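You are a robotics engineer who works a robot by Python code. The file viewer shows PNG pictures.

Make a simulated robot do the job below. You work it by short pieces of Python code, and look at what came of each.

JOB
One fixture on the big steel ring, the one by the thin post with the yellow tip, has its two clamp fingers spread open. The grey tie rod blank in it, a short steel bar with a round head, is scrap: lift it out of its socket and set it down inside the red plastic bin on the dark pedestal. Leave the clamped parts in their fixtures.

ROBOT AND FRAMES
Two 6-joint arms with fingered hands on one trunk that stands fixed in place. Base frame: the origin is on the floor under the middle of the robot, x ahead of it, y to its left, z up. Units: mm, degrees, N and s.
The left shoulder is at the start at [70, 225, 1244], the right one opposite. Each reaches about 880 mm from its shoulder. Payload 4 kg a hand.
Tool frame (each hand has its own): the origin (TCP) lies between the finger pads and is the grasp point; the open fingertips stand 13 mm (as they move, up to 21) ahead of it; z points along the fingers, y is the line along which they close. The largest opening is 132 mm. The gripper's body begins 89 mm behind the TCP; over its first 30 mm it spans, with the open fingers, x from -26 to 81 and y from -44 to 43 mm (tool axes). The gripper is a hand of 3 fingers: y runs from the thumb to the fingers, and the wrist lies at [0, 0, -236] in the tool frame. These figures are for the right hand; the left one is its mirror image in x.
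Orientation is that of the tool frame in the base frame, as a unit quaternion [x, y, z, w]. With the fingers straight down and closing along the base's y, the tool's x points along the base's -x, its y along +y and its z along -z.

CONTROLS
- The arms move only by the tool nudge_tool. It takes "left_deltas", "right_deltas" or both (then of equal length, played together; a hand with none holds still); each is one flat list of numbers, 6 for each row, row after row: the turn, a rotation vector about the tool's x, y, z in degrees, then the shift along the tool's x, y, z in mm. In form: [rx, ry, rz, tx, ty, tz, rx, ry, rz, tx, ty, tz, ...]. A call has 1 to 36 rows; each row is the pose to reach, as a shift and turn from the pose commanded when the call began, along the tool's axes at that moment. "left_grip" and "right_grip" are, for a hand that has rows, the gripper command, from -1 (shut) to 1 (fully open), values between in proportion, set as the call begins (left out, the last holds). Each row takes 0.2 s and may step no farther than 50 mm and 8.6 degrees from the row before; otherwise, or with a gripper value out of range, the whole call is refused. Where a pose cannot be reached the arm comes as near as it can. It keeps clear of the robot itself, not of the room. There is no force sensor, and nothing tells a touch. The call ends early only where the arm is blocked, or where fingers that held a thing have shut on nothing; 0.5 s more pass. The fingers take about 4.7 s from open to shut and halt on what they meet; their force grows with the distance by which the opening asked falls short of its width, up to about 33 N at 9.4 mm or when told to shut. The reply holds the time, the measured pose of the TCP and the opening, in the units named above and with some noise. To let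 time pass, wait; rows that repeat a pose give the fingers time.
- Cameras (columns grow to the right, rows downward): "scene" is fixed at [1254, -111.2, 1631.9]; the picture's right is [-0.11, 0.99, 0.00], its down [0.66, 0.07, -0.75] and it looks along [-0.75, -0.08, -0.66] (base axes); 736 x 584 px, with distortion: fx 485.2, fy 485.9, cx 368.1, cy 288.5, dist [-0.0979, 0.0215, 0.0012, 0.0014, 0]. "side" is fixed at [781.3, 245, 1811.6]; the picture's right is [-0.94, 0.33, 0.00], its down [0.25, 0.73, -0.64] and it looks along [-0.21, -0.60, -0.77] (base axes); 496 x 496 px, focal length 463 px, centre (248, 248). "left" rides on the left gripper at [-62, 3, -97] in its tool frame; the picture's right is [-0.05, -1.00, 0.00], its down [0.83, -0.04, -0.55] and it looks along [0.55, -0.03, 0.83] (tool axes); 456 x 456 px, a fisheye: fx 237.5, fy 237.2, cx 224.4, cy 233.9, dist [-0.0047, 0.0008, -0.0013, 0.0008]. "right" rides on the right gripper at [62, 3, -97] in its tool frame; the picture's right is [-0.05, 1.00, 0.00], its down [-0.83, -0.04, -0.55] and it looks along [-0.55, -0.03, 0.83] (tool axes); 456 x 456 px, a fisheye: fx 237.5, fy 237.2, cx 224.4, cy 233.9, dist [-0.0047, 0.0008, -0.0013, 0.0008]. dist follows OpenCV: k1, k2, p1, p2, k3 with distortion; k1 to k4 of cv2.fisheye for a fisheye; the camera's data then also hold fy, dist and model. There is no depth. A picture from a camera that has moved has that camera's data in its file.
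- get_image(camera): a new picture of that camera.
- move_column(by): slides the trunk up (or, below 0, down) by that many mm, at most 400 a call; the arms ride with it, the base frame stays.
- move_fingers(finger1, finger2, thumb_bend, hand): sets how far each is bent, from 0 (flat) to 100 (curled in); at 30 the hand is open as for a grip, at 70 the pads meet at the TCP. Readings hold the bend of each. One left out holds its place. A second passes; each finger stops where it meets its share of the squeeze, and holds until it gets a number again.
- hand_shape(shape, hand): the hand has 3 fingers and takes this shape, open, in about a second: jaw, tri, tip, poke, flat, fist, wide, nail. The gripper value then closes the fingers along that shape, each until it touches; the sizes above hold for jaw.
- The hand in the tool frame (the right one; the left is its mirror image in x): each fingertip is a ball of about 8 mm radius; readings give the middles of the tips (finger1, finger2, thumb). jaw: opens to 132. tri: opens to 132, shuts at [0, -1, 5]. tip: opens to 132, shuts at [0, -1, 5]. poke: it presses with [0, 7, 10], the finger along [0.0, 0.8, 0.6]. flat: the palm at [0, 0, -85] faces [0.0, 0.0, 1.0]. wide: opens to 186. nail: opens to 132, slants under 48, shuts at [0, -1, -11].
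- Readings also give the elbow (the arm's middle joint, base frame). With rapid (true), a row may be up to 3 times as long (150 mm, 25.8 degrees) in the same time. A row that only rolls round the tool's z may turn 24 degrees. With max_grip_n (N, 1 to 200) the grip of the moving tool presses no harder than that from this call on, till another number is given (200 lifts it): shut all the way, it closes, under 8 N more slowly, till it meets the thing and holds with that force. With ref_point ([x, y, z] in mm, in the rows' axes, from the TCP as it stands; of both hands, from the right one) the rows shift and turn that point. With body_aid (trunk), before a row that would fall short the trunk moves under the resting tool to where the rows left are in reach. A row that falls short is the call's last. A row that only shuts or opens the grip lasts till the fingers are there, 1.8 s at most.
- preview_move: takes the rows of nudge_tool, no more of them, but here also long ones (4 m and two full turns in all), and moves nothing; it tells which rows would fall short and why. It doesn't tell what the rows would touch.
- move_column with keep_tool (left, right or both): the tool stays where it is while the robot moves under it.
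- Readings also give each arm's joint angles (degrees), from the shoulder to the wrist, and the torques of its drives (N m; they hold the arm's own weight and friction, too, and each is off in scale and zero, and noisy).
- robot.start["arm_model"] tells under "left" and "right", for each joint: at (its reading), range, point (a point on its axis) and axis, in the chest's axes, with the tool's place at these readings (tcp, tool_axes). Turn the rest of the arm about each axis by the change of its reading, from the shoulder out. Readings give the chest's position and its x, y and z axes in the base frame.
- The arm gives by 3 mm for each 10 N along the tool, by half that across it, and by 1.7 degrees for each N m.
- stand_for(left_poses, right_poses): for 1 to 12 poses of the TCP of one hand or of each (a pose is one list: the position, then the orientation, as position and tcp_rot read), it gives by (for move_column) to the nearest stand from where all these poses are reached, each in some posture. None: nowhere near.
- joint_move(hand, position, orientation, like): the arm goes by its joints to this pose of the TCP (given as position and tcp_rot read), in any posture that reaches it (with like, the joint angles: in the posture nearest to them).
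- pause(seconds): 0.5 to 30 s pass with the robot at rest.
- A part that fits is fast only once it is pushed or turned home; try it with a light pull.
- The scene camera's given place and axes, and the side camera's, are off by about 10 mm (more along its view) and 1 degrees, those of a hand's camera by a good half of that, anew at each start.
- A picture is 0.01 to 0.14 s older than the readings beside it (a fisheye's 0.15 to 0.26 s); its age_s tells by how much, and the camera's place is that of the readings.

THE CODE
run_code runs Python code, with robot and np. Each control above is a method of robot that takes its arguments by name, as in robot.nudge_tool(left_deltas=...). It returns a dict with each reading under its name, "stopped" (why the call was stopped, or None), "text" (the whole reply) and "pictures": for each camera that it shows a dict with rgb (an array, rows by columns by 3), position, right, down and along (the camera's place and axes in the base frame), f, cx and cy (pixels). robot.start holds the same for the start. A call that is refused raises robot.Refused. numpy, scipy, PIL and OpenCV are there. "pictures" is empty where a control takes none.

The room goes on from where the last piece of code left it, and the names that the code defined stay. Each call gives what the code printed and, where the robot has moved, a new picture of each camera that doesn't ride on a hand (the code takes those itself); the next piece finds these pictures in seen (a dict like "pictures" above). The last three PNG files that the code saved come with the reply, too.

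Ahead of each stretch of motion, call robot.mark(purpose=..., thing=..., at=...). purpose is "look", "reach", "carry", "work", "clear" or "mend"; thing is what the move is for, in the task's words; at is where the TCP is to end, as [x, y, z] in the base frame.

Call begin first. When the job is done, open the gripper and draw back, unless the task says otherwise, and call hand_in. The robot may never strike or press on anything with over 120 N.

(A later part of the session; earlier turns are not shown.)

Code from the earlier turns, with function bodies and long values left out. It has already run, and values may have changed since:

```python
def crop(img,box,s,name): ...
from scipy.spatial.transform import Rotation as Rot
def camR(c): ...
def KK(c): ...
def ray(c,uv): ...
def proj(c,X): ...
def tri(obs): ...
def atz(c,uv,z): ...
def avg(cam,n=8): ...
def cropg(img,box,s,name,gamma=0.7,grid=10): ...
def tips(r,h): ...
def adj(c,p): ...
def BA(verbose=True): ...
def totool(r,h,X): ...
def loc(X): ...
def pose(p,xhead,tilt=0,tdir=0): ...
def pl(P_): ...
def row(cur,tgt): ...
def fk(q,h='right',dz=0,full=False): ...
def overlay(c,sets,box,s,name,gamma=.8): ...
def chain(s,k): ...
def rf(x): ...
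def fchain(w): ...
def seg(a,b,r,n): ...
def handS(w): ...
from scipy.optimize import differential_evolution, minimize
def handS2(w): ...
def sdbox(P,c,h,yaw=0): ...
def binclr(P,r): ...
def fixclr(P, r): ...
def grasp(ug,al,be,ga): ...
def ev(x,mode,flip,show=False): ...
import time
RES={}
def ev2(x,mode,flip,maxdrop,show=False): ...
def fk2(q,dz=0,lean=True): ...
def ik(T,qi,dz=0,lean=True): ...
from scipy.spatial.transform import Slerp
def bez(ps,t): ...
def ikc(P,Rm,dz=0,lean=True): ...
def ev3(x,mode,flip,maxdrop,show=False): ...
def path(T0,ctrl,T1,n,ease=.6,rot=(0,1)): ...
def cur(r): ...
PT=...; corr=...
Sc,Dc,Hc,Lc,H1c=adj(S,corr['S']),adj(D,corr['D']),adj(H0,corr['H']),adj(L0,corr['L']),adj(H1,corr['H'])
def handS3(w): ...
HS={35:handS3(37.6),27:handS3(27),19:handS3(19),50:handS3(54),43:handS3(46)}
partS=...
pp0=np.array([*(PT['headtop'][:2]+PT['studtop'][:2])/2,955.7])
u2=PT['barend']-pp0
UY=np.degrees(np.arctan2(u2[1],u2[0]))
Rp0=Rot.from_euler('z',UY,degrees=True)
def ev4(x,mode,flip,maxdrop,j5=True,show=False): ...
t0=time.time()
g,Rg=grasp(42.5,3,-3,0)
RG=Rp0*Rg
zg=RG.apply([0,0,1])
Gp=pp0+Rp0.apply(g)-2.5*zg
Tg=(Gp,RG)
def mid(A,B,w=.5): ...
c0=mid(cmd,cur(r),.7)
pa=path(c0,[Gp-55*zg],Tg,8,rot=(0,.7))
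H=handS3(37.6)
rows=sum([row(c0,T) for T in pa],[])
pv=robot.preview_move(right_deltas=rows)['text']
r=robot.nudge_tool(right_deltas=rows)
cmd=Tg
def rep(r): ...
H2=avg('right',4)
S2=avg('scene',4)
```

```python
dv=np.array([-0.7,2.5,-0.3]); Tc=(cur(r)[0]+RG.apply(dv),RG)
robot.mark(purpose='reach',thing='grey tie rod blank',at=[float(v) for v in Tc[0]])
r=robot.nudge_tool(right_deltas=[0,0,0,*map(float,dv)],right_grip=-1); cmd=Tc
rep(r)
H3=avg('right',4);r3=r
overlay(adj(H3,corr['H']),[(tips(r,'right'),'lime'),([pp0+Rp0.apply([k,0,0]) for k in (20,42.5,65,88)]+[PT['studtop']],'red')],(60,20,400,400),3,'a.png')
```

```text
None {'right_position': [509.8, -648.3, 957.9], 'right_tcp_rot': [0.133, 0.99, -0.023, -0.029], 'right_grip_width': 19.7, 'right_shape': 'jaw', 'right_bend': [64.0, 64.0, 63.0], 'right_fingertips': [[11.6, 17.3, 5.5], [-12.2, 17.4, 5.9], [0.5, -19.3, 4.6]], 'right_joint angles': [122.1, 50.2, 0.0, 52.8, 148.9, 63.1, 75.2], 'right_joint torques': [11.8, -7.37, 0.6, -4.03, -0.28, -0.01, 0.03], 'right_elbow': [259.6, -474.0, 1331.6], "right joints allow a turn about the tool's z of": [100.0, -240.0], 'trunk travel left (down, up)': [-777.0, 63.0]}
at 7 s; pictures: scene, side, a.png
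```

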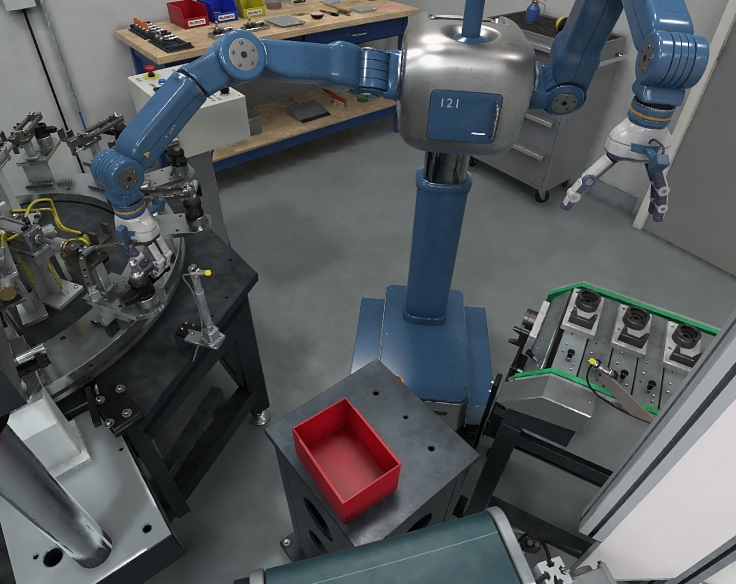

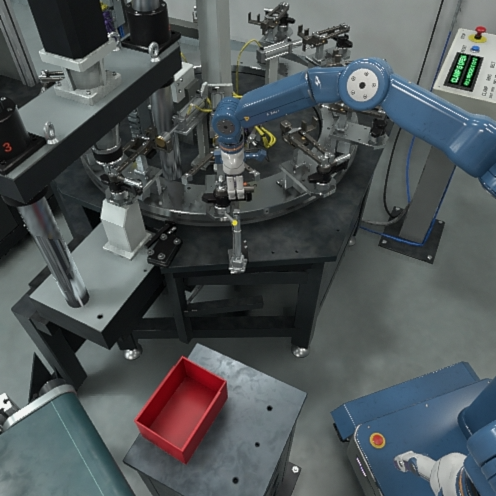

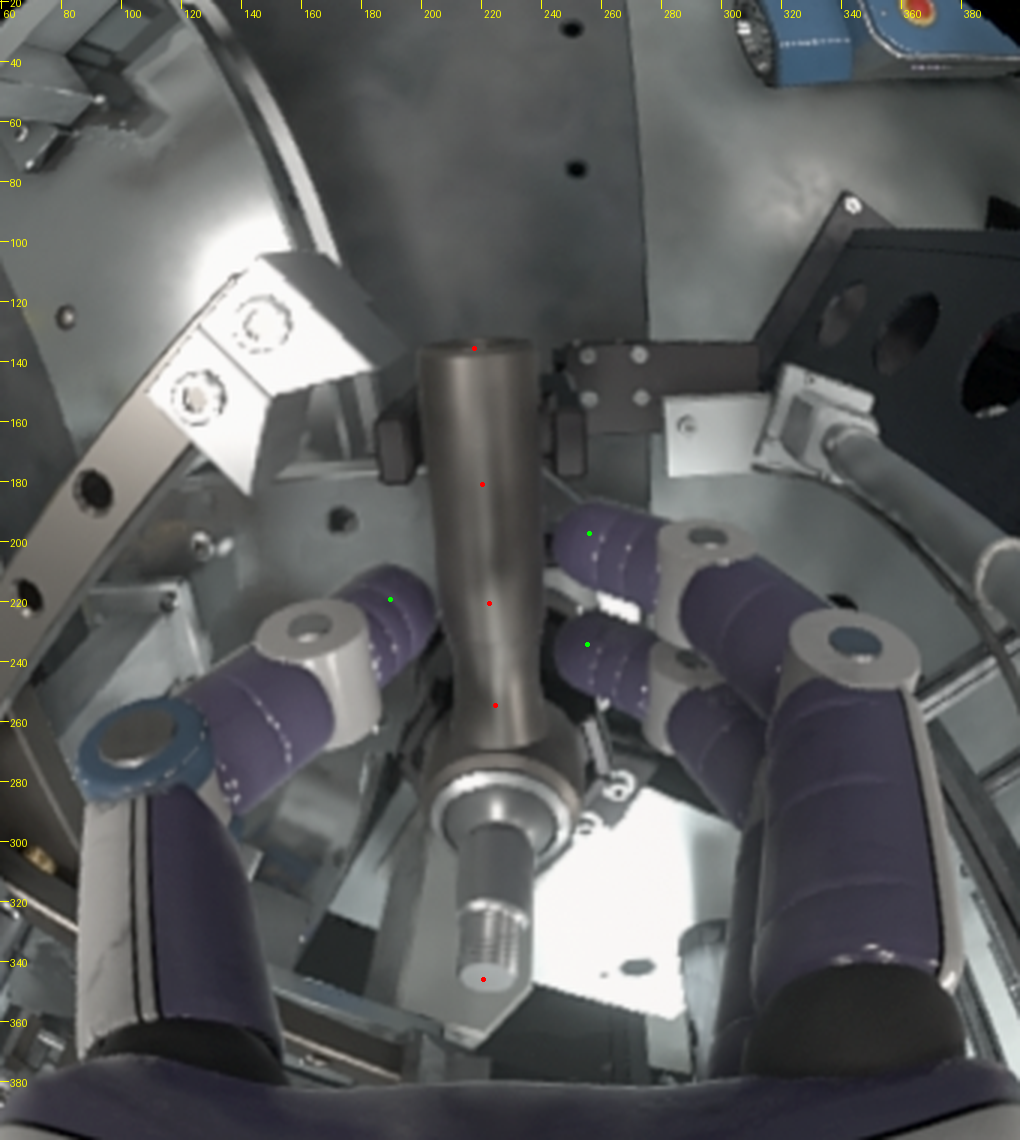

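```python
H3=avg('right',4)
overlay(adj(H3,corr['H']),[([pp0+Rp0.apply([k,0,0]) for k in (20,42.5,65,88)]+[PT['studtop']],'red')],(100,80,360,380),4,'a.png')
print(robot.get_image(camera='right')['text'])
print(robot.preview_move(right_deltas=[0,0,0,0,0,-10])['text'])
```

```text
taken
every row is in reach
right fingertips at the last pose, as now bent (base frame): [[503.0, -630.0, 961.0], [526.0, -636.0, 960.0], [506.0, -664.0, 964.0]]
at 7 s; pictures: scene, side, a.png
```

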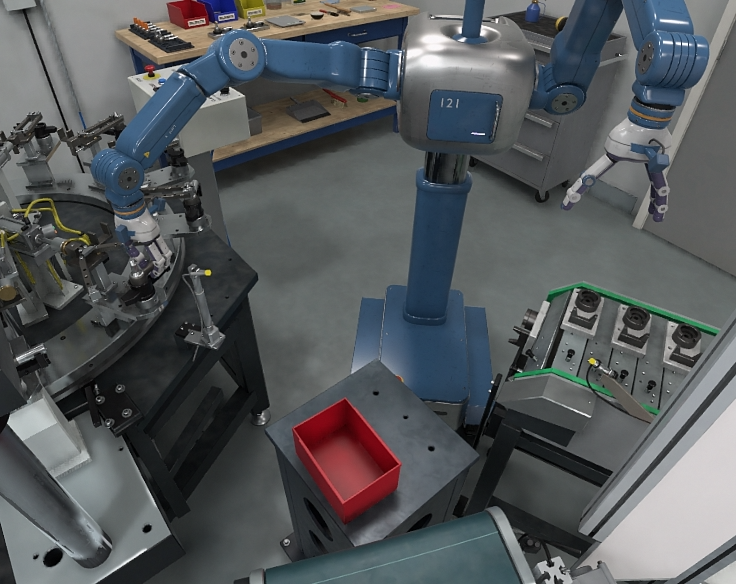

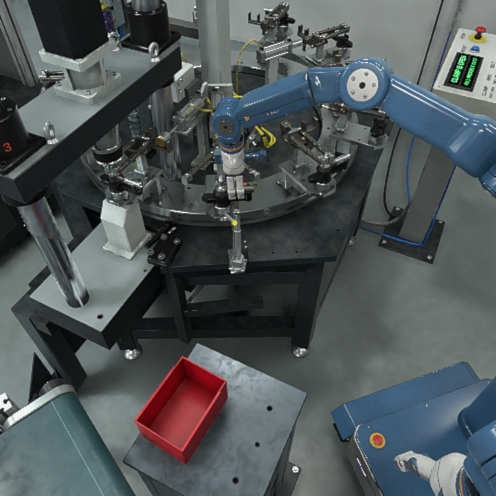

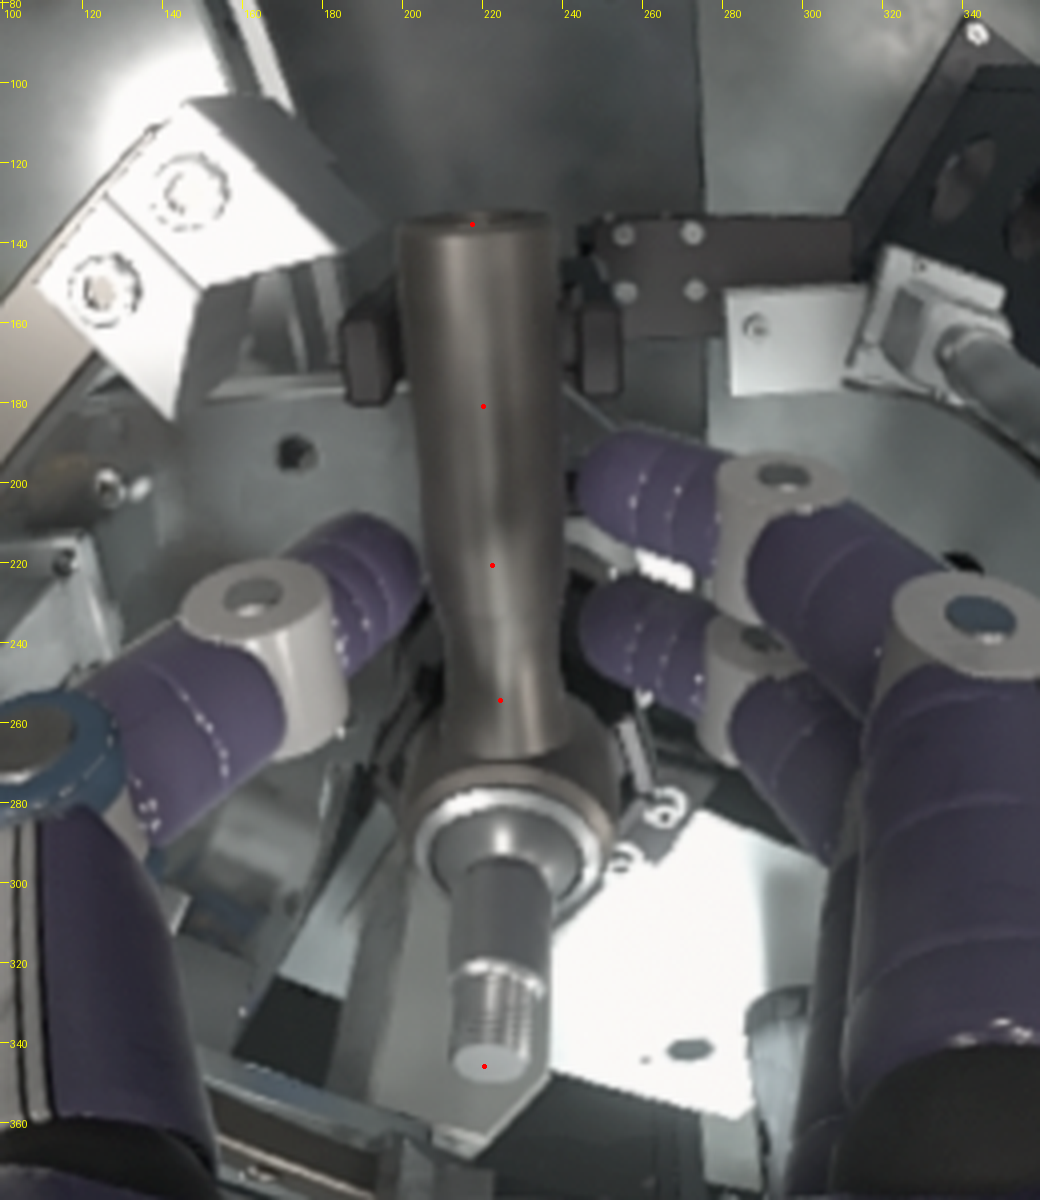

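```python
r=robot.nudge_tool(right_deltas=[0]*6,right_grip=-1); rep(r); print(r['t'])
H3=avg('right',4);r3=r
overlay(adj(H3,corr['H']),[([pp0+Rp0.apply([k,0,0]) for k in (20,42.5,65,88)]+[PT['studtop']],'red')],(100,80,360,380),4,'a.png')
```

```text
None {'right_position': [511.4, -648.3, 956.9], 'right_tcp_rot': [0.133, 0.99, -0.023, -0.029], 'right_grip_width': 11.3, 'right_shape': 'jaw', 'right_bend': [68.0, 69.0, 65.0], 'right_fingertips': [[11.8, 11.8, 4.7], [-11.7, 10.2, 5.4], [0.4, -15.0, 2.1]], 'right_joint angles': [122.0, 50.2, 0.0, 52.6, 149.0, 63.2, 75.2], 'right_joint torques': [12.89, -8.98, 0.62, -4.7, -0.3, 0.18, -0.02], 'right_elbow': [263.7, -473.4, 1326.3], "right joints allow a turn about the tool's z of": [100.0, -240.0], 'trunk travel left (down, up)': [-777.0, 63.0]}
8.7
at 9 s; pictures: scene, side, a.png
```

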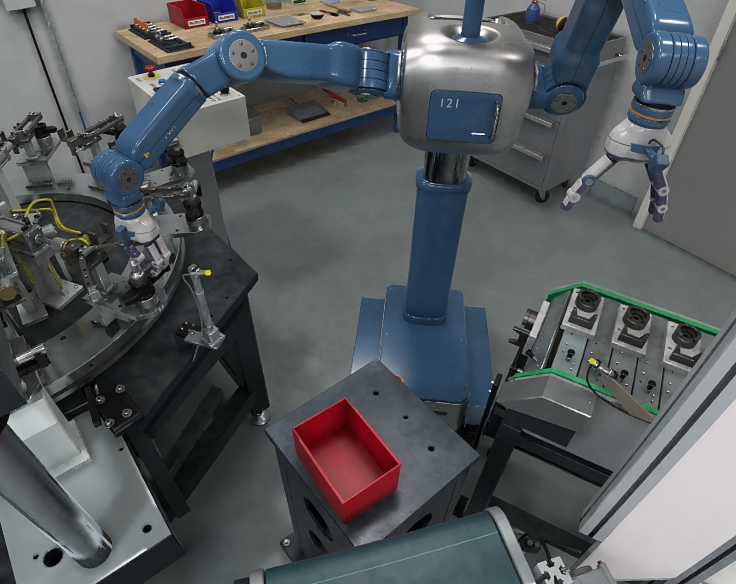

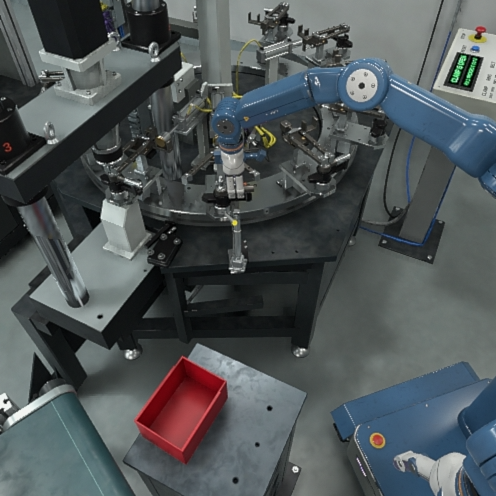

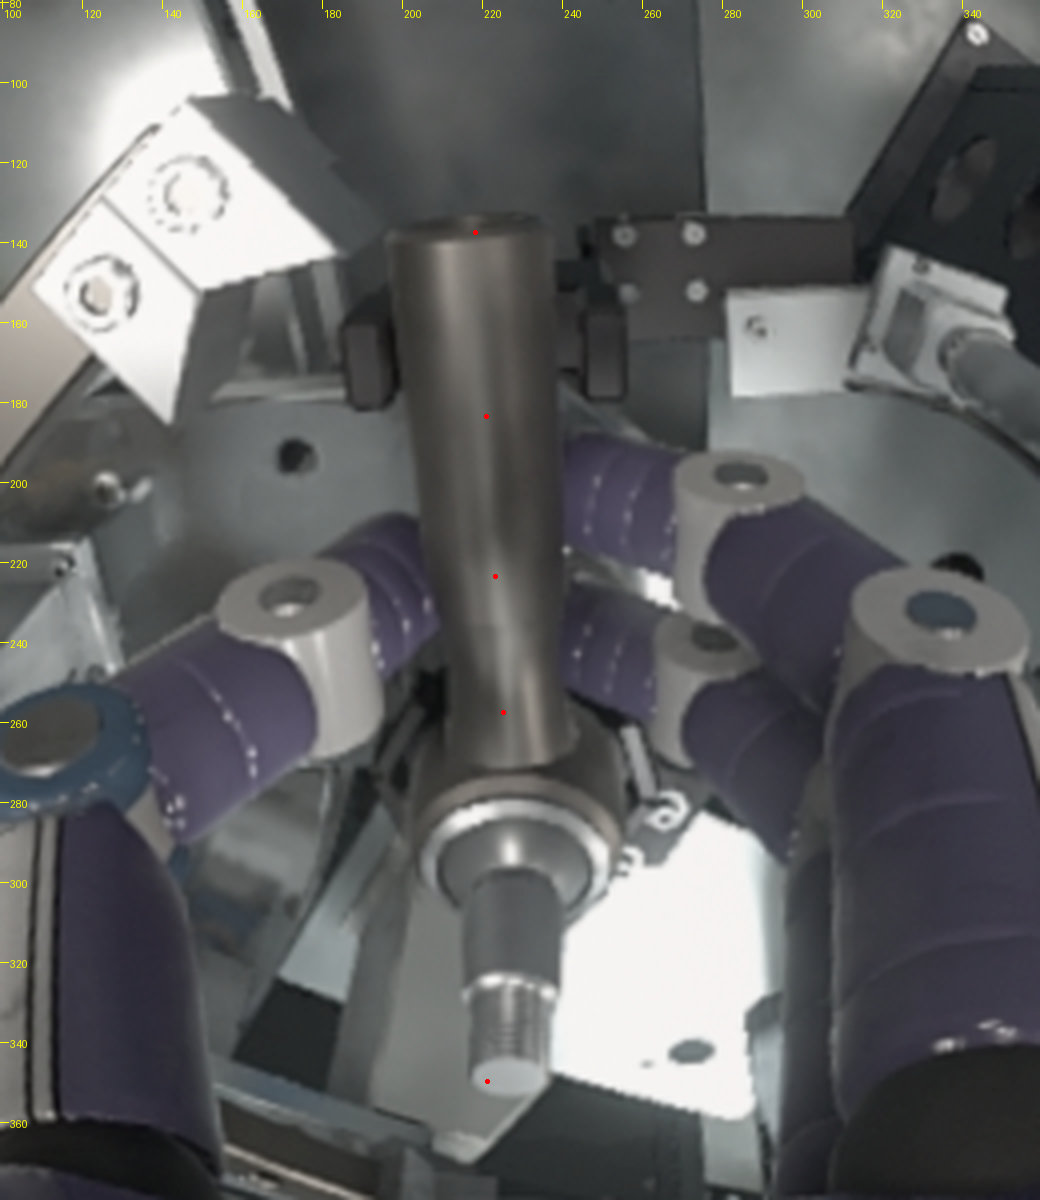

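```python
uu=Rp0.apply([1,0,0]); nn=Rp0.apply([0,-1,0])
c0=cur(r)
pa=[(c0[0]+a*uu+b*nn+[0,0,z],c0[1]) for a,b,z in [(0,0,3),(0,.5,8),(0,1.5,14),(-1,5,21),(-3,10,30),(-4,14,42),(-4,17,55)]]
robot.mark(purpose='carry',thing='grey tie rod blank',at=[784.,-207.,735.])
r=robot.nudge_tool(right_deltas=sum([row(c0,T) for T in pa],[])); cmd=pa[-1]; rep(r)
H4=avg('right',4);S4=avg('scene',4);D4=avg('side',4);r4=r
cropg(H4['rgb'],(100,80,360,380),4,'a.png',grid=20)
cropg(S4['rgb'],(100,190,210,320),8,'b.png')
cropg(D4['rgb'],(190,130,280,220),10,'c.png')
```

```text
None {'right_position': [518.5, -631.1, 1013.4], 'right_tcp_rot': [0.132, 0.99, -0.023, -0.03], 'right_grip_width': 11.3, 'right_shape': 'jaw', 'right_bend': [68.0, 69.0, 65.0], 'right_fingertips': [[11.8, 11.8, 4.7], [-11.7, 10.2, 5.4], [0.4, -15.0, 2.1]], 'right_joint angles': [131.0, 49.2, 0.0, 56.1, 144.0, 68.5, 79.4], 'right_joint torques': [12.59, -11.09, 0.36, -4.85, -0.2, 0.13, -0.06], 'right_elbow': [248.3, -468.7, 1358.8], "right joints allow a turn about the tool's z of": [90.0, -240.0], 'trunk travel left (down, up)': [-777.0, 63.0]}
at 11 s; pictures: scene, side, a.png, b.png, c.png
```

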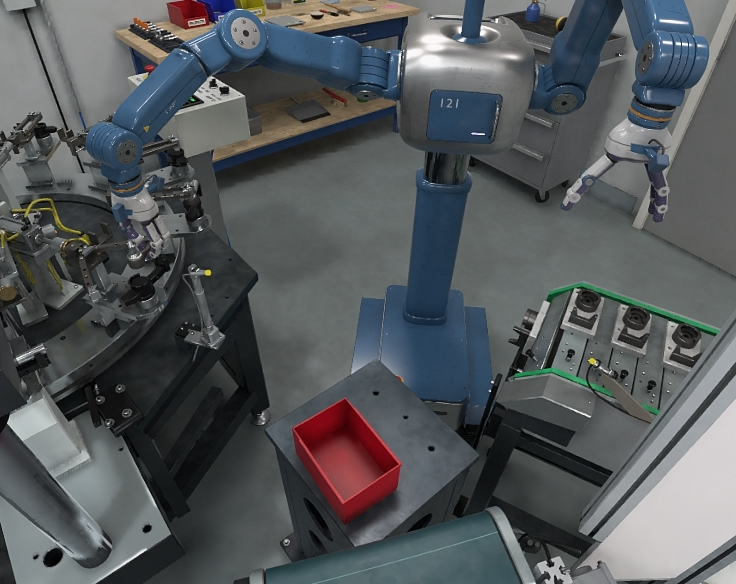

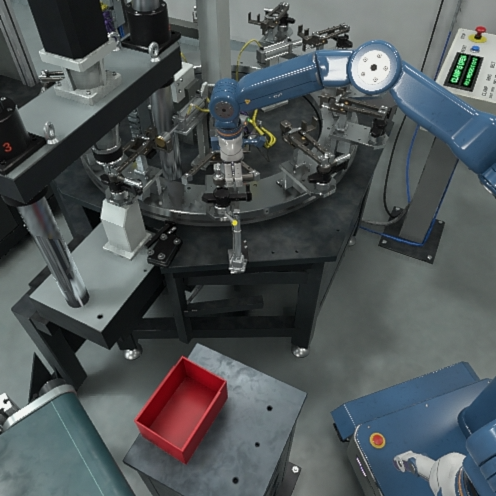

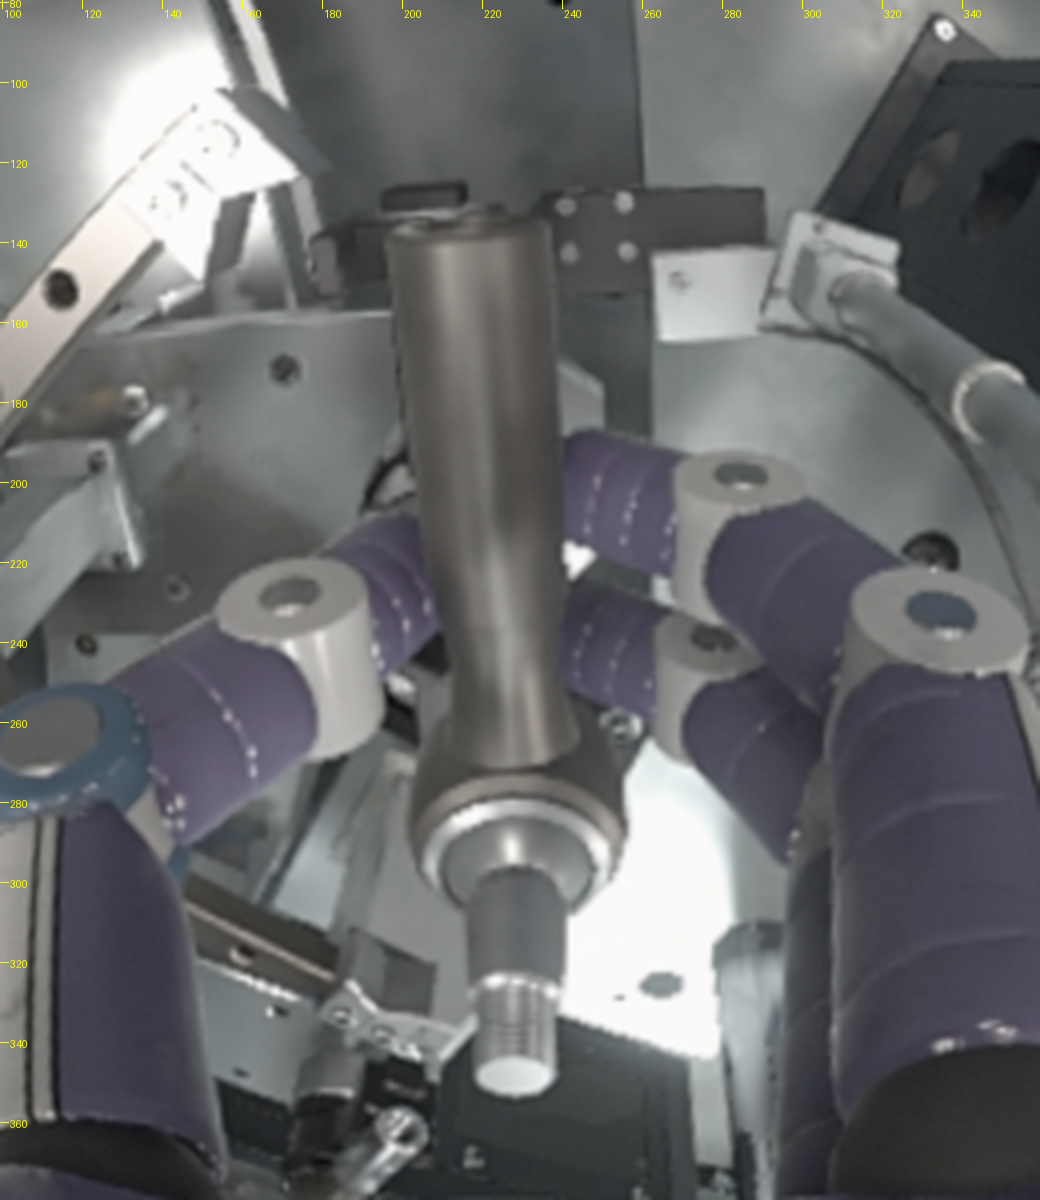

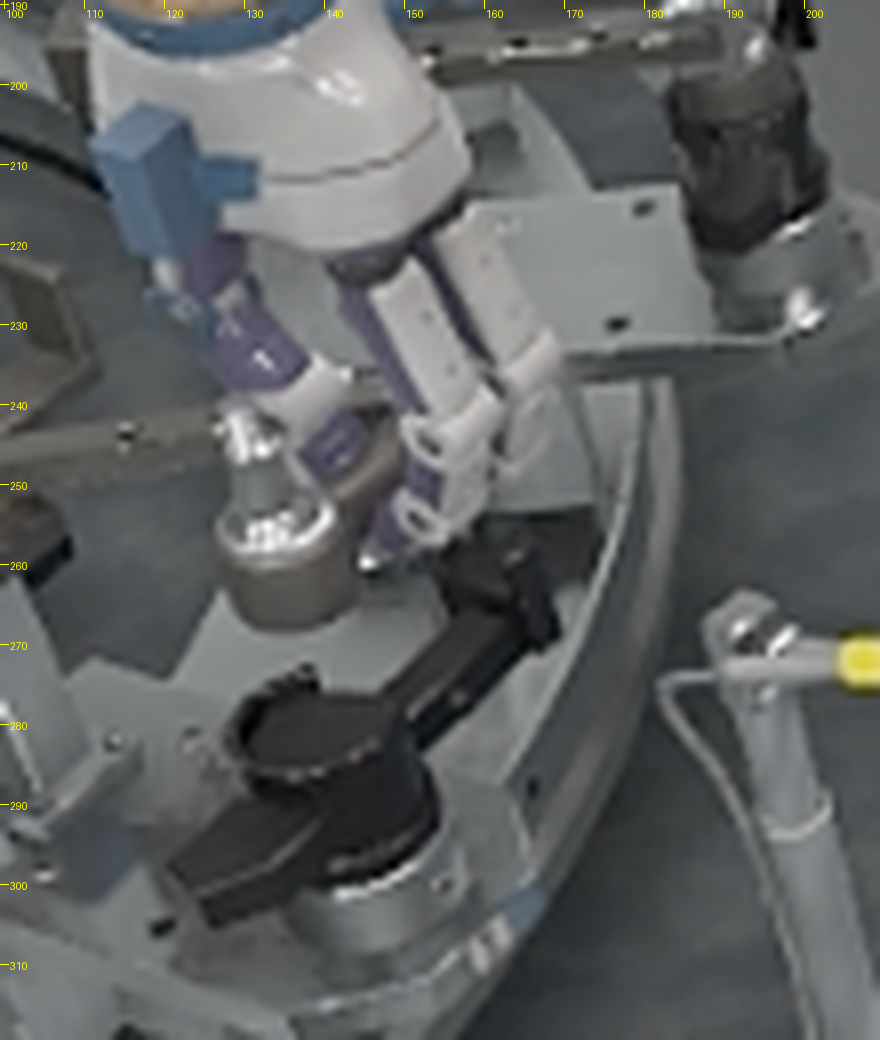

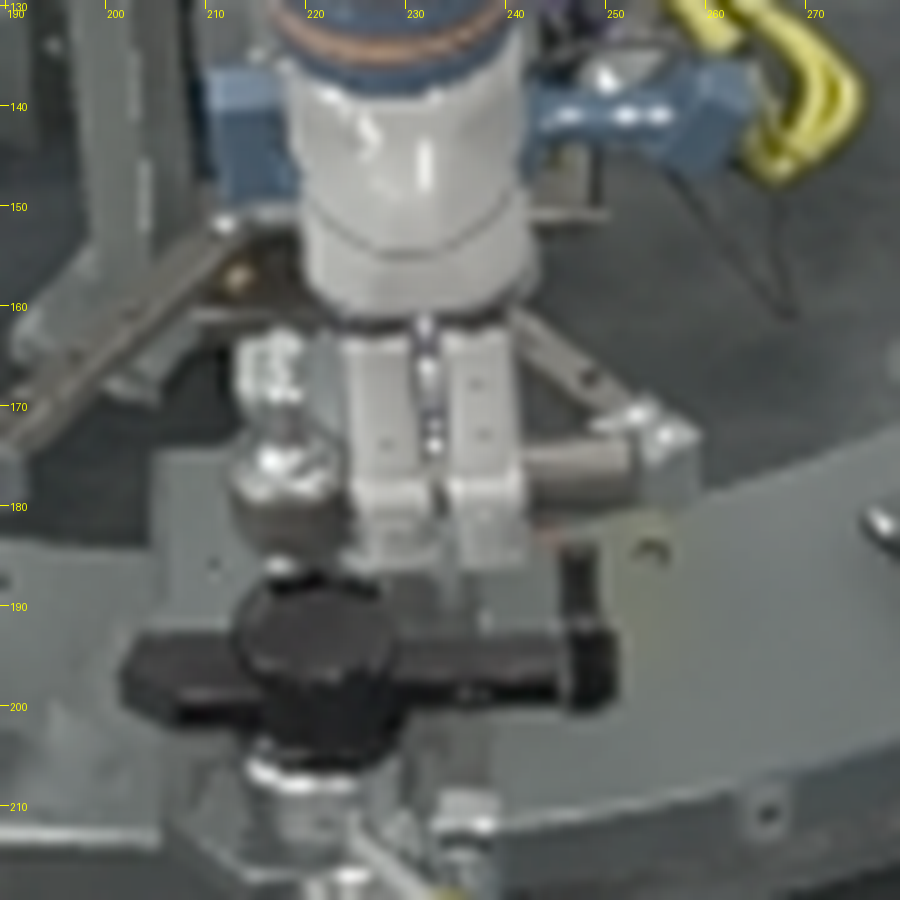

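```python
H4c=adj(H4,corr['H'])
M={}
for nm,o in {'stud':[(Sc,(129.5,242)),(Dc,(216.7,163.8)),(H4c,(228.2,348))],'head':[(Sc,(134,253.5)),(Dc,(217.3,175.3)),(H4c,(228.8,295.5))],'end':[(Dc,(252.6,176.6)),(H4c,(217.2,136.5))]}.items():
    X,e=tri(o); M[nm]=totool(r4,'right',X); print(nm,X,M[nm],e)
print('socket floor',tri([(Sc,(137.7,281.7)),(Dc,(221,193.5))]))
src=np.array([[0,0,49.6],[0,0,12.8],[88.2,0,0]]); dst=np.array([M['stud'],M['head'],M['end']])
Rtp,_=Rot.align_vectors(dst-dst.mean(0),src-src.mean(0)); ptp=dst.mean(0)-Rtp.apply(src.mean(0))
print(ptp,Rtp.as_matrix()*100,Rtp.apply(src)+ptp-dst)
def ring(rr,z): return [[rr*np.cos(a),rr*np.sin(a),z] for a in np.linspace(0,6.28,16)]
T=cur(r4); tw=lambda X: T[1].apply(Rtp.apply(X)+ptp)+T[0]
overlay(adj(S4,corr['S']),[(tw(ring(19,-15)),'red'),(tw(ring(15,13)),'lime')],(115,230,165,300),14,'a.png')
overlay(adj(D4,corr['D']),[(tw(ring(19,-15)),'red'),(tw(ring(15,13)),'lime')],(200,155,250,205),14,'b.png')
for nm,b in [('th1',(105,263)),('th2',(171.8,228.7)),('f1',(334.7,232.5)),('f2',(284.6,198.2))]:
    o,d=ray(H4c,b);o=totool(r4,'right',o);d=cur(r4)[1].inv().apply(d);xx=9.5 if nm[0]=='t' else 20;print(nm,o+d*(xx-o[0])/d[0])
```

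```text
stud [ 561.3 -640.9 1062.3] [-41.2  -0.9 -51.2] [1.5, 1.7, 0.3]
head [ 559.6 -641.6 1028. ] [-41.6  -0.2 -16.8] [2.6, 2.8, 1.4]
end [ 473.7 -620.8 1014.7] [45.9 -1.8  1.3] [0.4, 0.4]
socket floor (array([ 549.9, -663.5,  943.4]), [2.2, 2.2])
[-42.5   0.   -2.7] [[  99.9   -2.2    4.1]
 [  -2.1 -100.    -1.9]
 [   4.1    1.8  -99.9]] [[ 0.7 -0.  -1. ]
 [-0.4  0.   1.4]
 [-0.3  0.  -0.4]]
th1 [  9.5 -48.6 -43.4]
th2 [  9.5 -24.3 -19.6]
f1 [ 20.   39.9 -43.2]
f2 [ 20.   27.1 -14.5]
at 11 s; pictures: a.png, b.png
```

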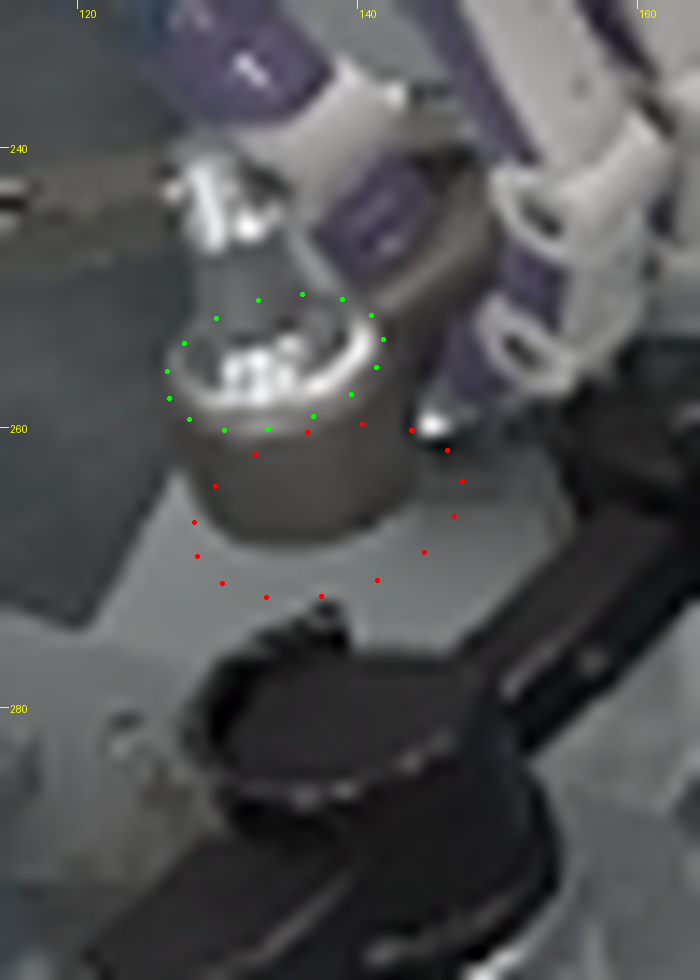

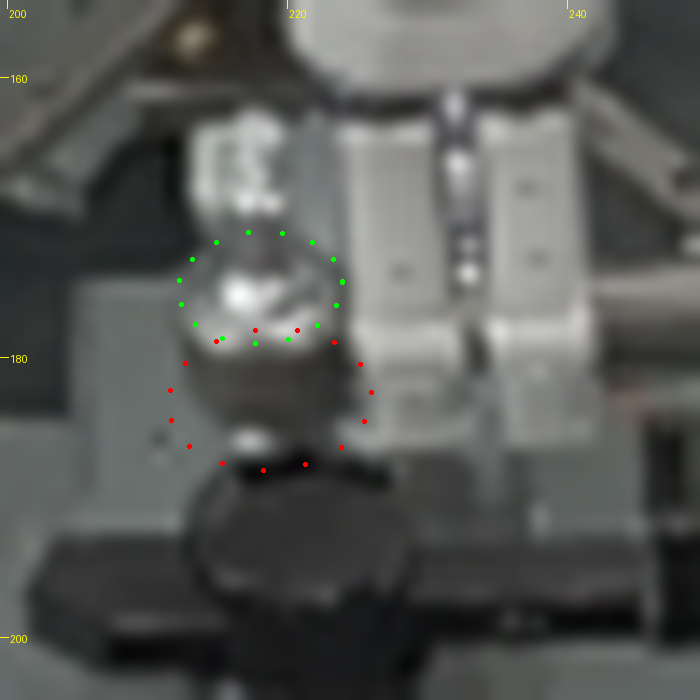

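```python
def handS4(w):
    t=(w-11.3)/(37.6-11.3);o=[]
    for x,sg in [(12,1),(-12,1),(0,-1)]:
        a=np.array([(28,-90),(40,-43.2),(27,-14.5),(11,5)] if sg>0 else [(28,-90),(49.5,-43.4),(25,-19.6),(15,2)])
        b=np.array([(28,-90),(49.3,-43.3),(40.7,-11),(26.7,5.3)] if sg>0 else [(28,-90),(53.5,-42.5),(36.3,-15.5),(27,3.8)])
        p=[np.array([x,sg*y,z]) for y,z in a+(b-a)*t]
        o+=seg(p[0],p[1],11,8)+seg(p[1],p[2],10,5)+seg(p[2],p[3],8.3,3)
    return np.vstack([o,handS2(30)[48:]])
partS=np.array(seg([25,0,0],[78,0,0],9.8,8)+[[87,8*np.cos(a),8*np.sin(a),1.7] for a in np.arange(8)*np.pi/4]+[[rr*np.cos(a),rr*np.sin(a),z,q] for a in np.arange(12)*np.pi/6 for z,rr,q in((-10.5,12.5,2),(0,12,6),(9,11,4))]+seg([0,0,20],[0,0,45],6,3))
PT_=np.c_[Rtp.apply(partS[:,:3])+ptp,partS[:,3]]; HR=handS4(26); COM=Rtp.apply([24,0,2])+ptp
ZF=700.
def ori(h,zx,zy):
    t=np.hypot(zx,zy); return pose([0,0,0],h,np.degrees(np.arcsin(t)),np.degrees(np.arctan2(zy,zx)))[1]
def ev5(x,md,dz=-240,show=False):
    px,py,h,zx,zy=x; R=ori(h,zx,zy); Mx=R.as_matrix()
    Pp=PT_[:,:3]@Mx.T; p=np.array([px,py,ZF-(Pp[:,2]-PT_[:,3]).min()])
    c2=binclr(Pp+p,PT_[:,3]).min(); W=HR[:,:3]@Mx.T+p; cc=binclr(W,HR[:,3]); c3=cc.min(); drop=(Mx@COM+p)[2]-ZF-13.5
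    q2,r2=ikc(p,Mx,dz,False); q3,r3=ikc(p,Mx,dz,True)
    if show: print(p,round(h,1),round(zx,3),round(zy,3),'clr',np.array([c2,c3,(W[:,2]-HR[:,3]).min()-ZF]),HR[cc.argmin(),:3],'drop %.1f'%drop,round(r2),q3)
    return -min(c2,c3)+2*(max(0,q3[4]-161)+max(0,q2[4]-162)+max(0,r2-641)+max(0,drop-md))
for md in [10,12,14,16]:
    s=differential_evolution(ev5,[(760,820),(-240,-170),(300,370),(.2,.6),(-.4,0)],args=(md,),popsize=10,maxiter=100,seed=1,polish=False); RES[md]=s.x; ev5(s.x,md,show=True)
```

```text
[ 778.9 -211.6  730. ] 304.8 0.331 -0.235 clr [5.1 5.1 9.7] [ -45.    5. -105.] drop 12.9 641 [105.8  -6.8   0.   39.8 160.9  48.1 -17.2]
[ 779.  -211.6  730. ] 304.8 0.332 -0.234 clr [5.2 5.1 9.7] [ -45.    5. -105.] drop 12.9 641 [105.8  -6.8   0.   39.9 160.9  48.  -17.2]
[ 779.8 -211.   731.3] 325.0 0.335 -0.235 clr [ 6.   5.7 13.4] [ -45.   -5. -105.] drop 13.7 641 [105.8  -6.9   0.   39.8 160.8  48.  -37.3]
[ 779.7 -210.9  731.3] 325.1 0.335 -0.234 clr [ 5.9  5.7 13.4] [-12.   45.2 -43.3] drop 13.6 641 [105.9  -6.8   0.   39.9 160.9  47.9 -37.5]
at 11 s; pictures: none, as the robot has not moved
```

```python
T=cur(r4)
blk=np.array([[x,y,z] for x in (-46,-30) for y in (-7,11) for z in (-104,-134)],float)
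body=np.array([[26*np.sign(np.cos(a))*abs(np.cos(a))**.5,44*np.sign(np.sin(a))*abs(np.sin(a))**.5,-89] for a in np.linspace(0,6.28,40)])
overlay(adj(S4,corr['S']),[(T[1].apply(blk)+T[0],'red'),(T[1].apply(body)+T[0],'lime')],(100,175,175,240),12,'a.png')
overlay(adj(D4,corr['D']),[(T[1].apply(blk)+T[0],'red'),(T[1].apply(body)+T[0],'lime')],(200,120,270,175),12,'b.png')
```

```text
at 11 s; pictures: a.png, b.png
```

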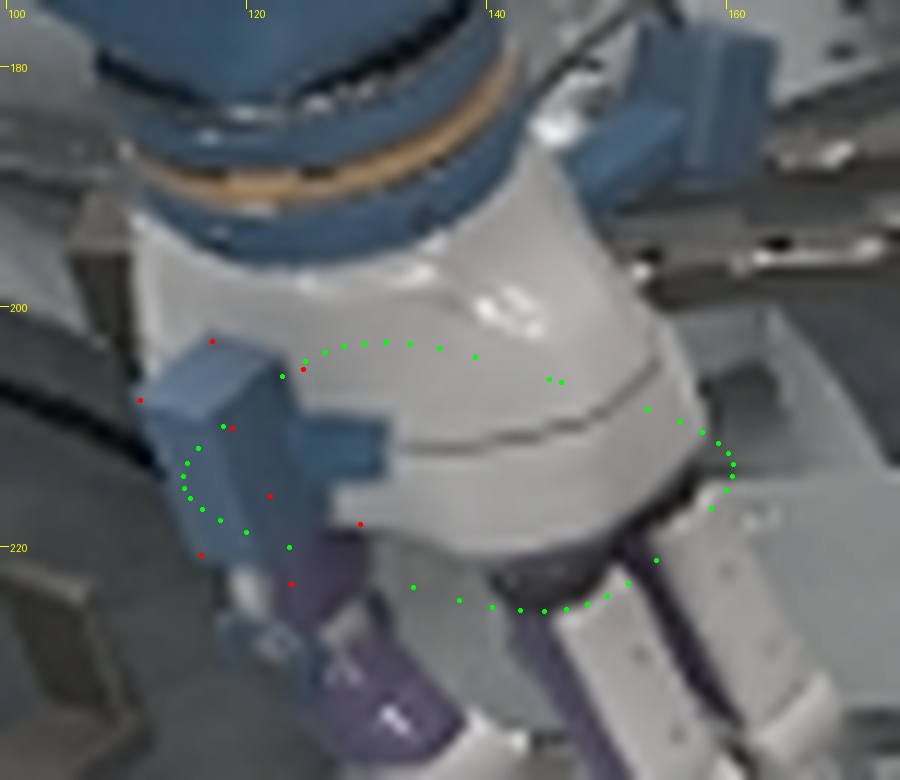

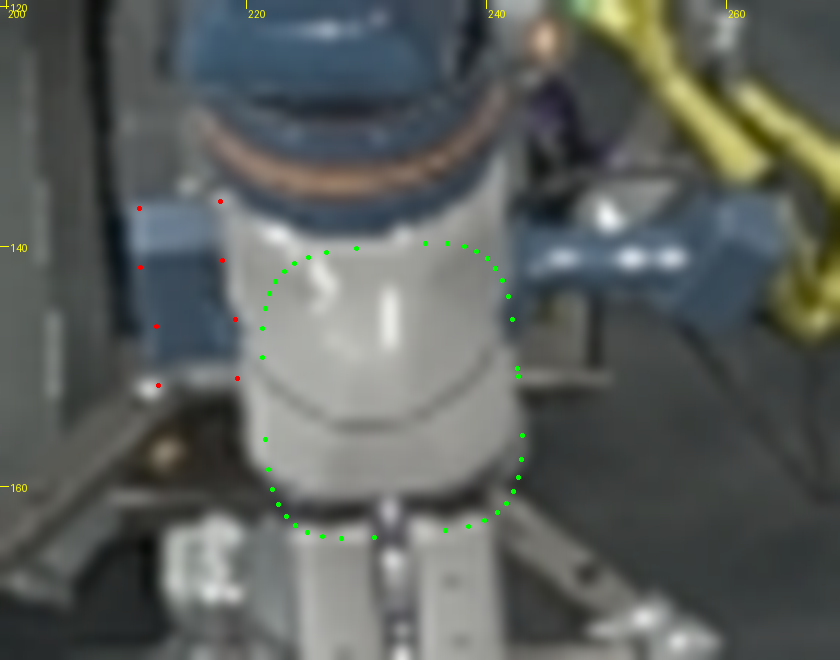

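```python
def handS5(w):
    h=handS4(w); h=h[h[:,0]>-30]; m=(h[:,3]==13)&(h[:,2]==-97); h[m,2]=-102
    return np.vstack([h,[[x,y,z,2] for x in (-45,-36) for y in (-6,0,6) for z in np.linspace(-106,-132,7)]])
HR=handS5(26)
for md in [14,15,16,18]:
    s=differential_evolution(ev5,[(760,820),(-240,-170),(300,370),(.2,.6),(-.4,0)],args=(md,),popsize=10,maxiter=100,seed=1,polish=False); RES[md]=s.x; ev5(s.x,md,show=True)
c0=cur(r4); z0=c0[1].apply([0,0,1]); x0=c0[1].apply([1,0,0]); h0=np.degrees(np.arctan2(x0[1],x0[0])); print(z0*100,h0,np.degrees((ori(h0,z0[0],z0[1]).inv()*c0[1]).magnitude()))
px,py,hb,zx,zy=RES[15]
def carry(N=26):
    Tend=(np.array([px,py,1090.]),ori(hb,zx+.02,-.31))
    pp=path(c0,[c0[0]+[3,15,130],[600,-400,1090]],Tend,N,ease=.5); out=[]
    for k,(p,_) in enumerate(pp,1):
        s=k/N; w=np.minimum(np.minimum(np.arange(1,N+1)/5,(N+1-np.arange(1,N+1))/3),1); a=w[:k].sum()/w.sum()
        b=1-(1-a)**2
        out.append((p,ori(h0+(hb-h0)*a,z0[0]+(zx+.02-z0[0])*a,z0[1]+(-.31-z0[1])*b)))
    return out
pa=carry();prev=c0;HG=np.vstack([handS5(11.3),PT_])
for T in pa:
    W=T[1].apply(HG[:,:3])+T[0]; Q=np.array([loc(x) for x in W])
    print(T[0],round(np.linalg.norm(T[0]-prev[0])),round(np.degrees((prev[1].inv()*T[1]).magnitude()),1),ikc(T[0],T[1].as_matrix())[0],round(ikc(T[0],T[1].as_matrix(),0,False)[1]),round(fixclr(Q,HG[:,3]).min()));prev=T
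rows=sum([row(c0,T) for T in pa],[])
print(robot.preview_move(right_deltas=rows)['text'])
```

```text
[ 783.6 -208.5  731.9] 333.5 0.359 -0.224 clr [ 8.2  8.2 14.7] [ -14.  -34. -102.] drop 14.0 639 [106.3  -6.9   0.   40.9 160.8  45.9 -45.3]
[ 786.  -206.8  733.5] 335.3 0.405 -0.2 clr [ 8.8  8.8 15.4] [ -14.  -34. -102.] drop 15.0 631 [108.8  -6.7   0.   46.5 160.7  39.8 -45.9]
[ 786.5 -206.6  734.3] 336.2 0.427 -0.187 clr [ 9.   9.  15.8] [ -14.  -34. -102.] drop 15.5 626 [110.   -6.5   0.   49.2 160.5  36.8 -46.3]
[ 786.1 -206.9  734.2] 336.0 0.424 -0.189 clr [ 9.   9.  15.8] [ -14.  -34. -102.] drop 15.4 626 [110.   -6.6   0.   49.1 160.5  37.1 -46.1]
[ -6.6  -3.8 -99.7] 164.7286349641948 0.08207829862230044
[ 519.  -629.1 1024.9] 12 1.4 [133.2  49.3   0.   57.4 142.5  69.2  78.9] 608 33
[ 520.3 -625.1 1038.1] 14 3.0 [136.   49.3   0.   59.2 140.6  69.6  77.6] 604 44
[ 522.8 -617.8 1052.1] 16 4.5 [139.2  49.1   0.   61.9 138.3  69.6  75.6] 597 58
[ 526.9 -606.7 1065.4] 18 6.0 [142.5  48.6   0.   65.3 136.   69.1  72.8] 589 60
[ 532.8 -591.9 1076.6] 19 7.6 [145.4  47.6   0.   69.2 134.   67.9  69.1] 579 61
[ 540.2 -574.4 1085.4] 21 7.5 [147.5  46.    0.   72.9 132.8  66.3  65.3] 569 65
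[ 549.  -554.9 1091.7] 22 7.5 [148.6  43.7   0.   76.2 132.5  64.3  61.4] 560 71
[ 558.8 -534.1 1096. ] 23 7.5 [149.1  41.    0.   79.  132.9  62.   57.2] 552 75
[ 569.6 -512.4 1098.8] 24 7.5 [149.   37.7   0.   81.3 133.8  59.5  52.8] 545 77
[ 581.2 -490.2 1100.3] 25 7.5 [148.4  34.1   0.   83.  135.3  56.8  48. ] 540 79
[ 593.6 -467.7 1100.8] 26 7.5 [147.5  30.1   0.   84.2 137.2  54.2  42.9] 536 82
[ 606.5 -445.1 1100.7] 26 7.5 [146.4  26.    0.   84.8 139.5  51.7  37.5] 535 88
[ 620.  -422.7 1100.1] 26 7.5 [145.   21.8   0.   84.8 141.9  49.5  31.8] 535 95
[ 633.9 -400.5 1099.1] 26 7.5 [143.6  17.7   0.   84.3 144.5  47.6  25.8] 537 107
[ 648.2 -378.7 1097.9] 26 7.5 [142.   13.7   0.   83.2 147.   46.1  19.7] 541 124
[ 662.6 -357.5 1096.6] 26 7.5 [140.3   9.9   0.   81.7 149.4  45.   13.5] 546 144
[ 677.2 -337.1 1095.3] 25 7.4 [138.6   6.5   0.   79.7 151.5  44.3   7.2] 553 167
[ 691.6 -317.6 1094.1] 24 7.4 [136.8   3.4   0.   77.3 153.3  43.9   0.9] 560 191
[ 705.9 -299.  1093.1] 23 7.4 [135.    0.6   0.   74.5 154.7  43.9  -5.3] 569 210
[ 719.8 -281.6 1092.1] 22 7.4 [133.1  -1.8   0.   71.6 155.7  44.  -11.5] 577 229
[ 733.2 -265.4 1091.4] 21 7.4 [131.2  -3.8   0.   68.5 156.3  44.3 -17.7] 586 248
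[ 745.9 -250.6 1090.8] 20 7.4 [129.3  -5.6   0.   65.3 156.6  44.7 -23.9] 594 266
[ 757.7 -237.3 1090.4] 18 7.4 [127.5  -7.    0.   62.2 156.7  45.  -30.2] 602 282
[ 768.4 -225.4 1090.2] 16 7.4 [125.9  -8.2   0.   59.3 156.4  45.2 -36.4] 609 294
[ 777.9 -215.3 1090. ] 14 4.9 [124.1  -9.1   0.   56.1 156.4  46.1 -40.7] 616 305
[ 786.  -206.8 1090. ] 12 2.4 [122.2  -9.8   0.   52.5 156.6  47.5 -43.1] 623 316
every row is in reach
right fingertips at the last pose, as now bent (base frame): [[792.0, -224.0, 1092.0], [775.0, -214.0, 1079.0], [794.0, -195.0, 1084.0]]
at 11 s; pictures: scene, side
```

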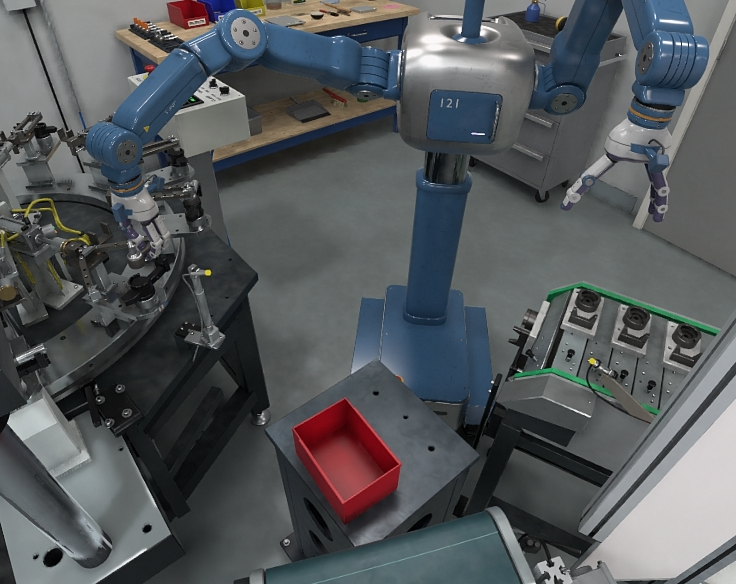

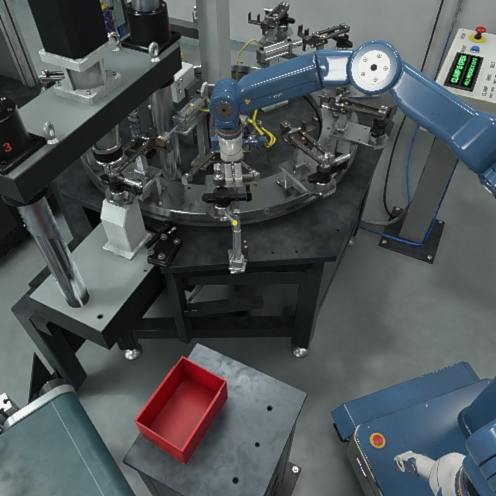

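```python
robot.mark(purpose='carry',thing='grey tie rod blank',at=[785.,-207.,733.])
r=robot.nudge_tool(right_deltas=rows); cmd=pa[-1]; rep(r); print('err',np.array(row(cur(r),cmd)))
H5=avg('right',4);r5=r;L5=avg('left',4)
Bp=[PT[k] for k in ['b1','b2','b3','b4','h1','h2','h3','pA','pB']]
overlay(adj(H5,corr['H']),[(Bp,'lime')],(0,0,456,456),2,'a.png')
TLn=tips(r,'left')
lines=np.vstack([TLn+np.array([-.038,0,-1])*d for d in (240,280,320,360)])
overlay(adj(L5,corr['L']),[(lines[:3],'red'),(lines[3:],'lime')],(100,20,320,230),4,'b.png')
print('pin',tri([(Sc,(569.5,353.5)),(Lc,(210,108))]),'rail',tri([(Sc,(551,370)),(Lc,(221,86))]))
```

```text
None {'right_position': [784.6, -207.0, 1086.5], 'right_tcp_rot': [0.938, -0.209, 0.254, 0.111], 'right_grip_width': 11.4, 'right_shape': 'jaw', 'right_bend': [68.0, 69.0, 65.0], 'right_fingertips': [[11.8, 11.8, 4.7], [-11.7, 10.2, 5.4], [0.4, -15.0, 2.1]], 'right_joint angles': [122.6, -10.0, 0.0, 53.9, 155.8, 46.5, -41.7], 'right_joint torques': [19.49, 2.2, 0.69, -6.16, -0.76, -0.4, 0.01], 'right_elbow': [354.9, -169.9, 1390.1], "right joints allow a turn about the tool's z of": [210.0, -120.0], 'trunk travel left (down, up)': [-777.0, 63.0]}
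err [ 0.1 -0.4 -0.4  2.8 -0.4 -2.4]
pin (array([575.8, 247.3, 867.2]), [0.2, 0.2]) rail (array([612.3, 219.8, 847.9]), [12.4, 12.4])
at 17 s; pictures: scene, side, a.png, b.png
```

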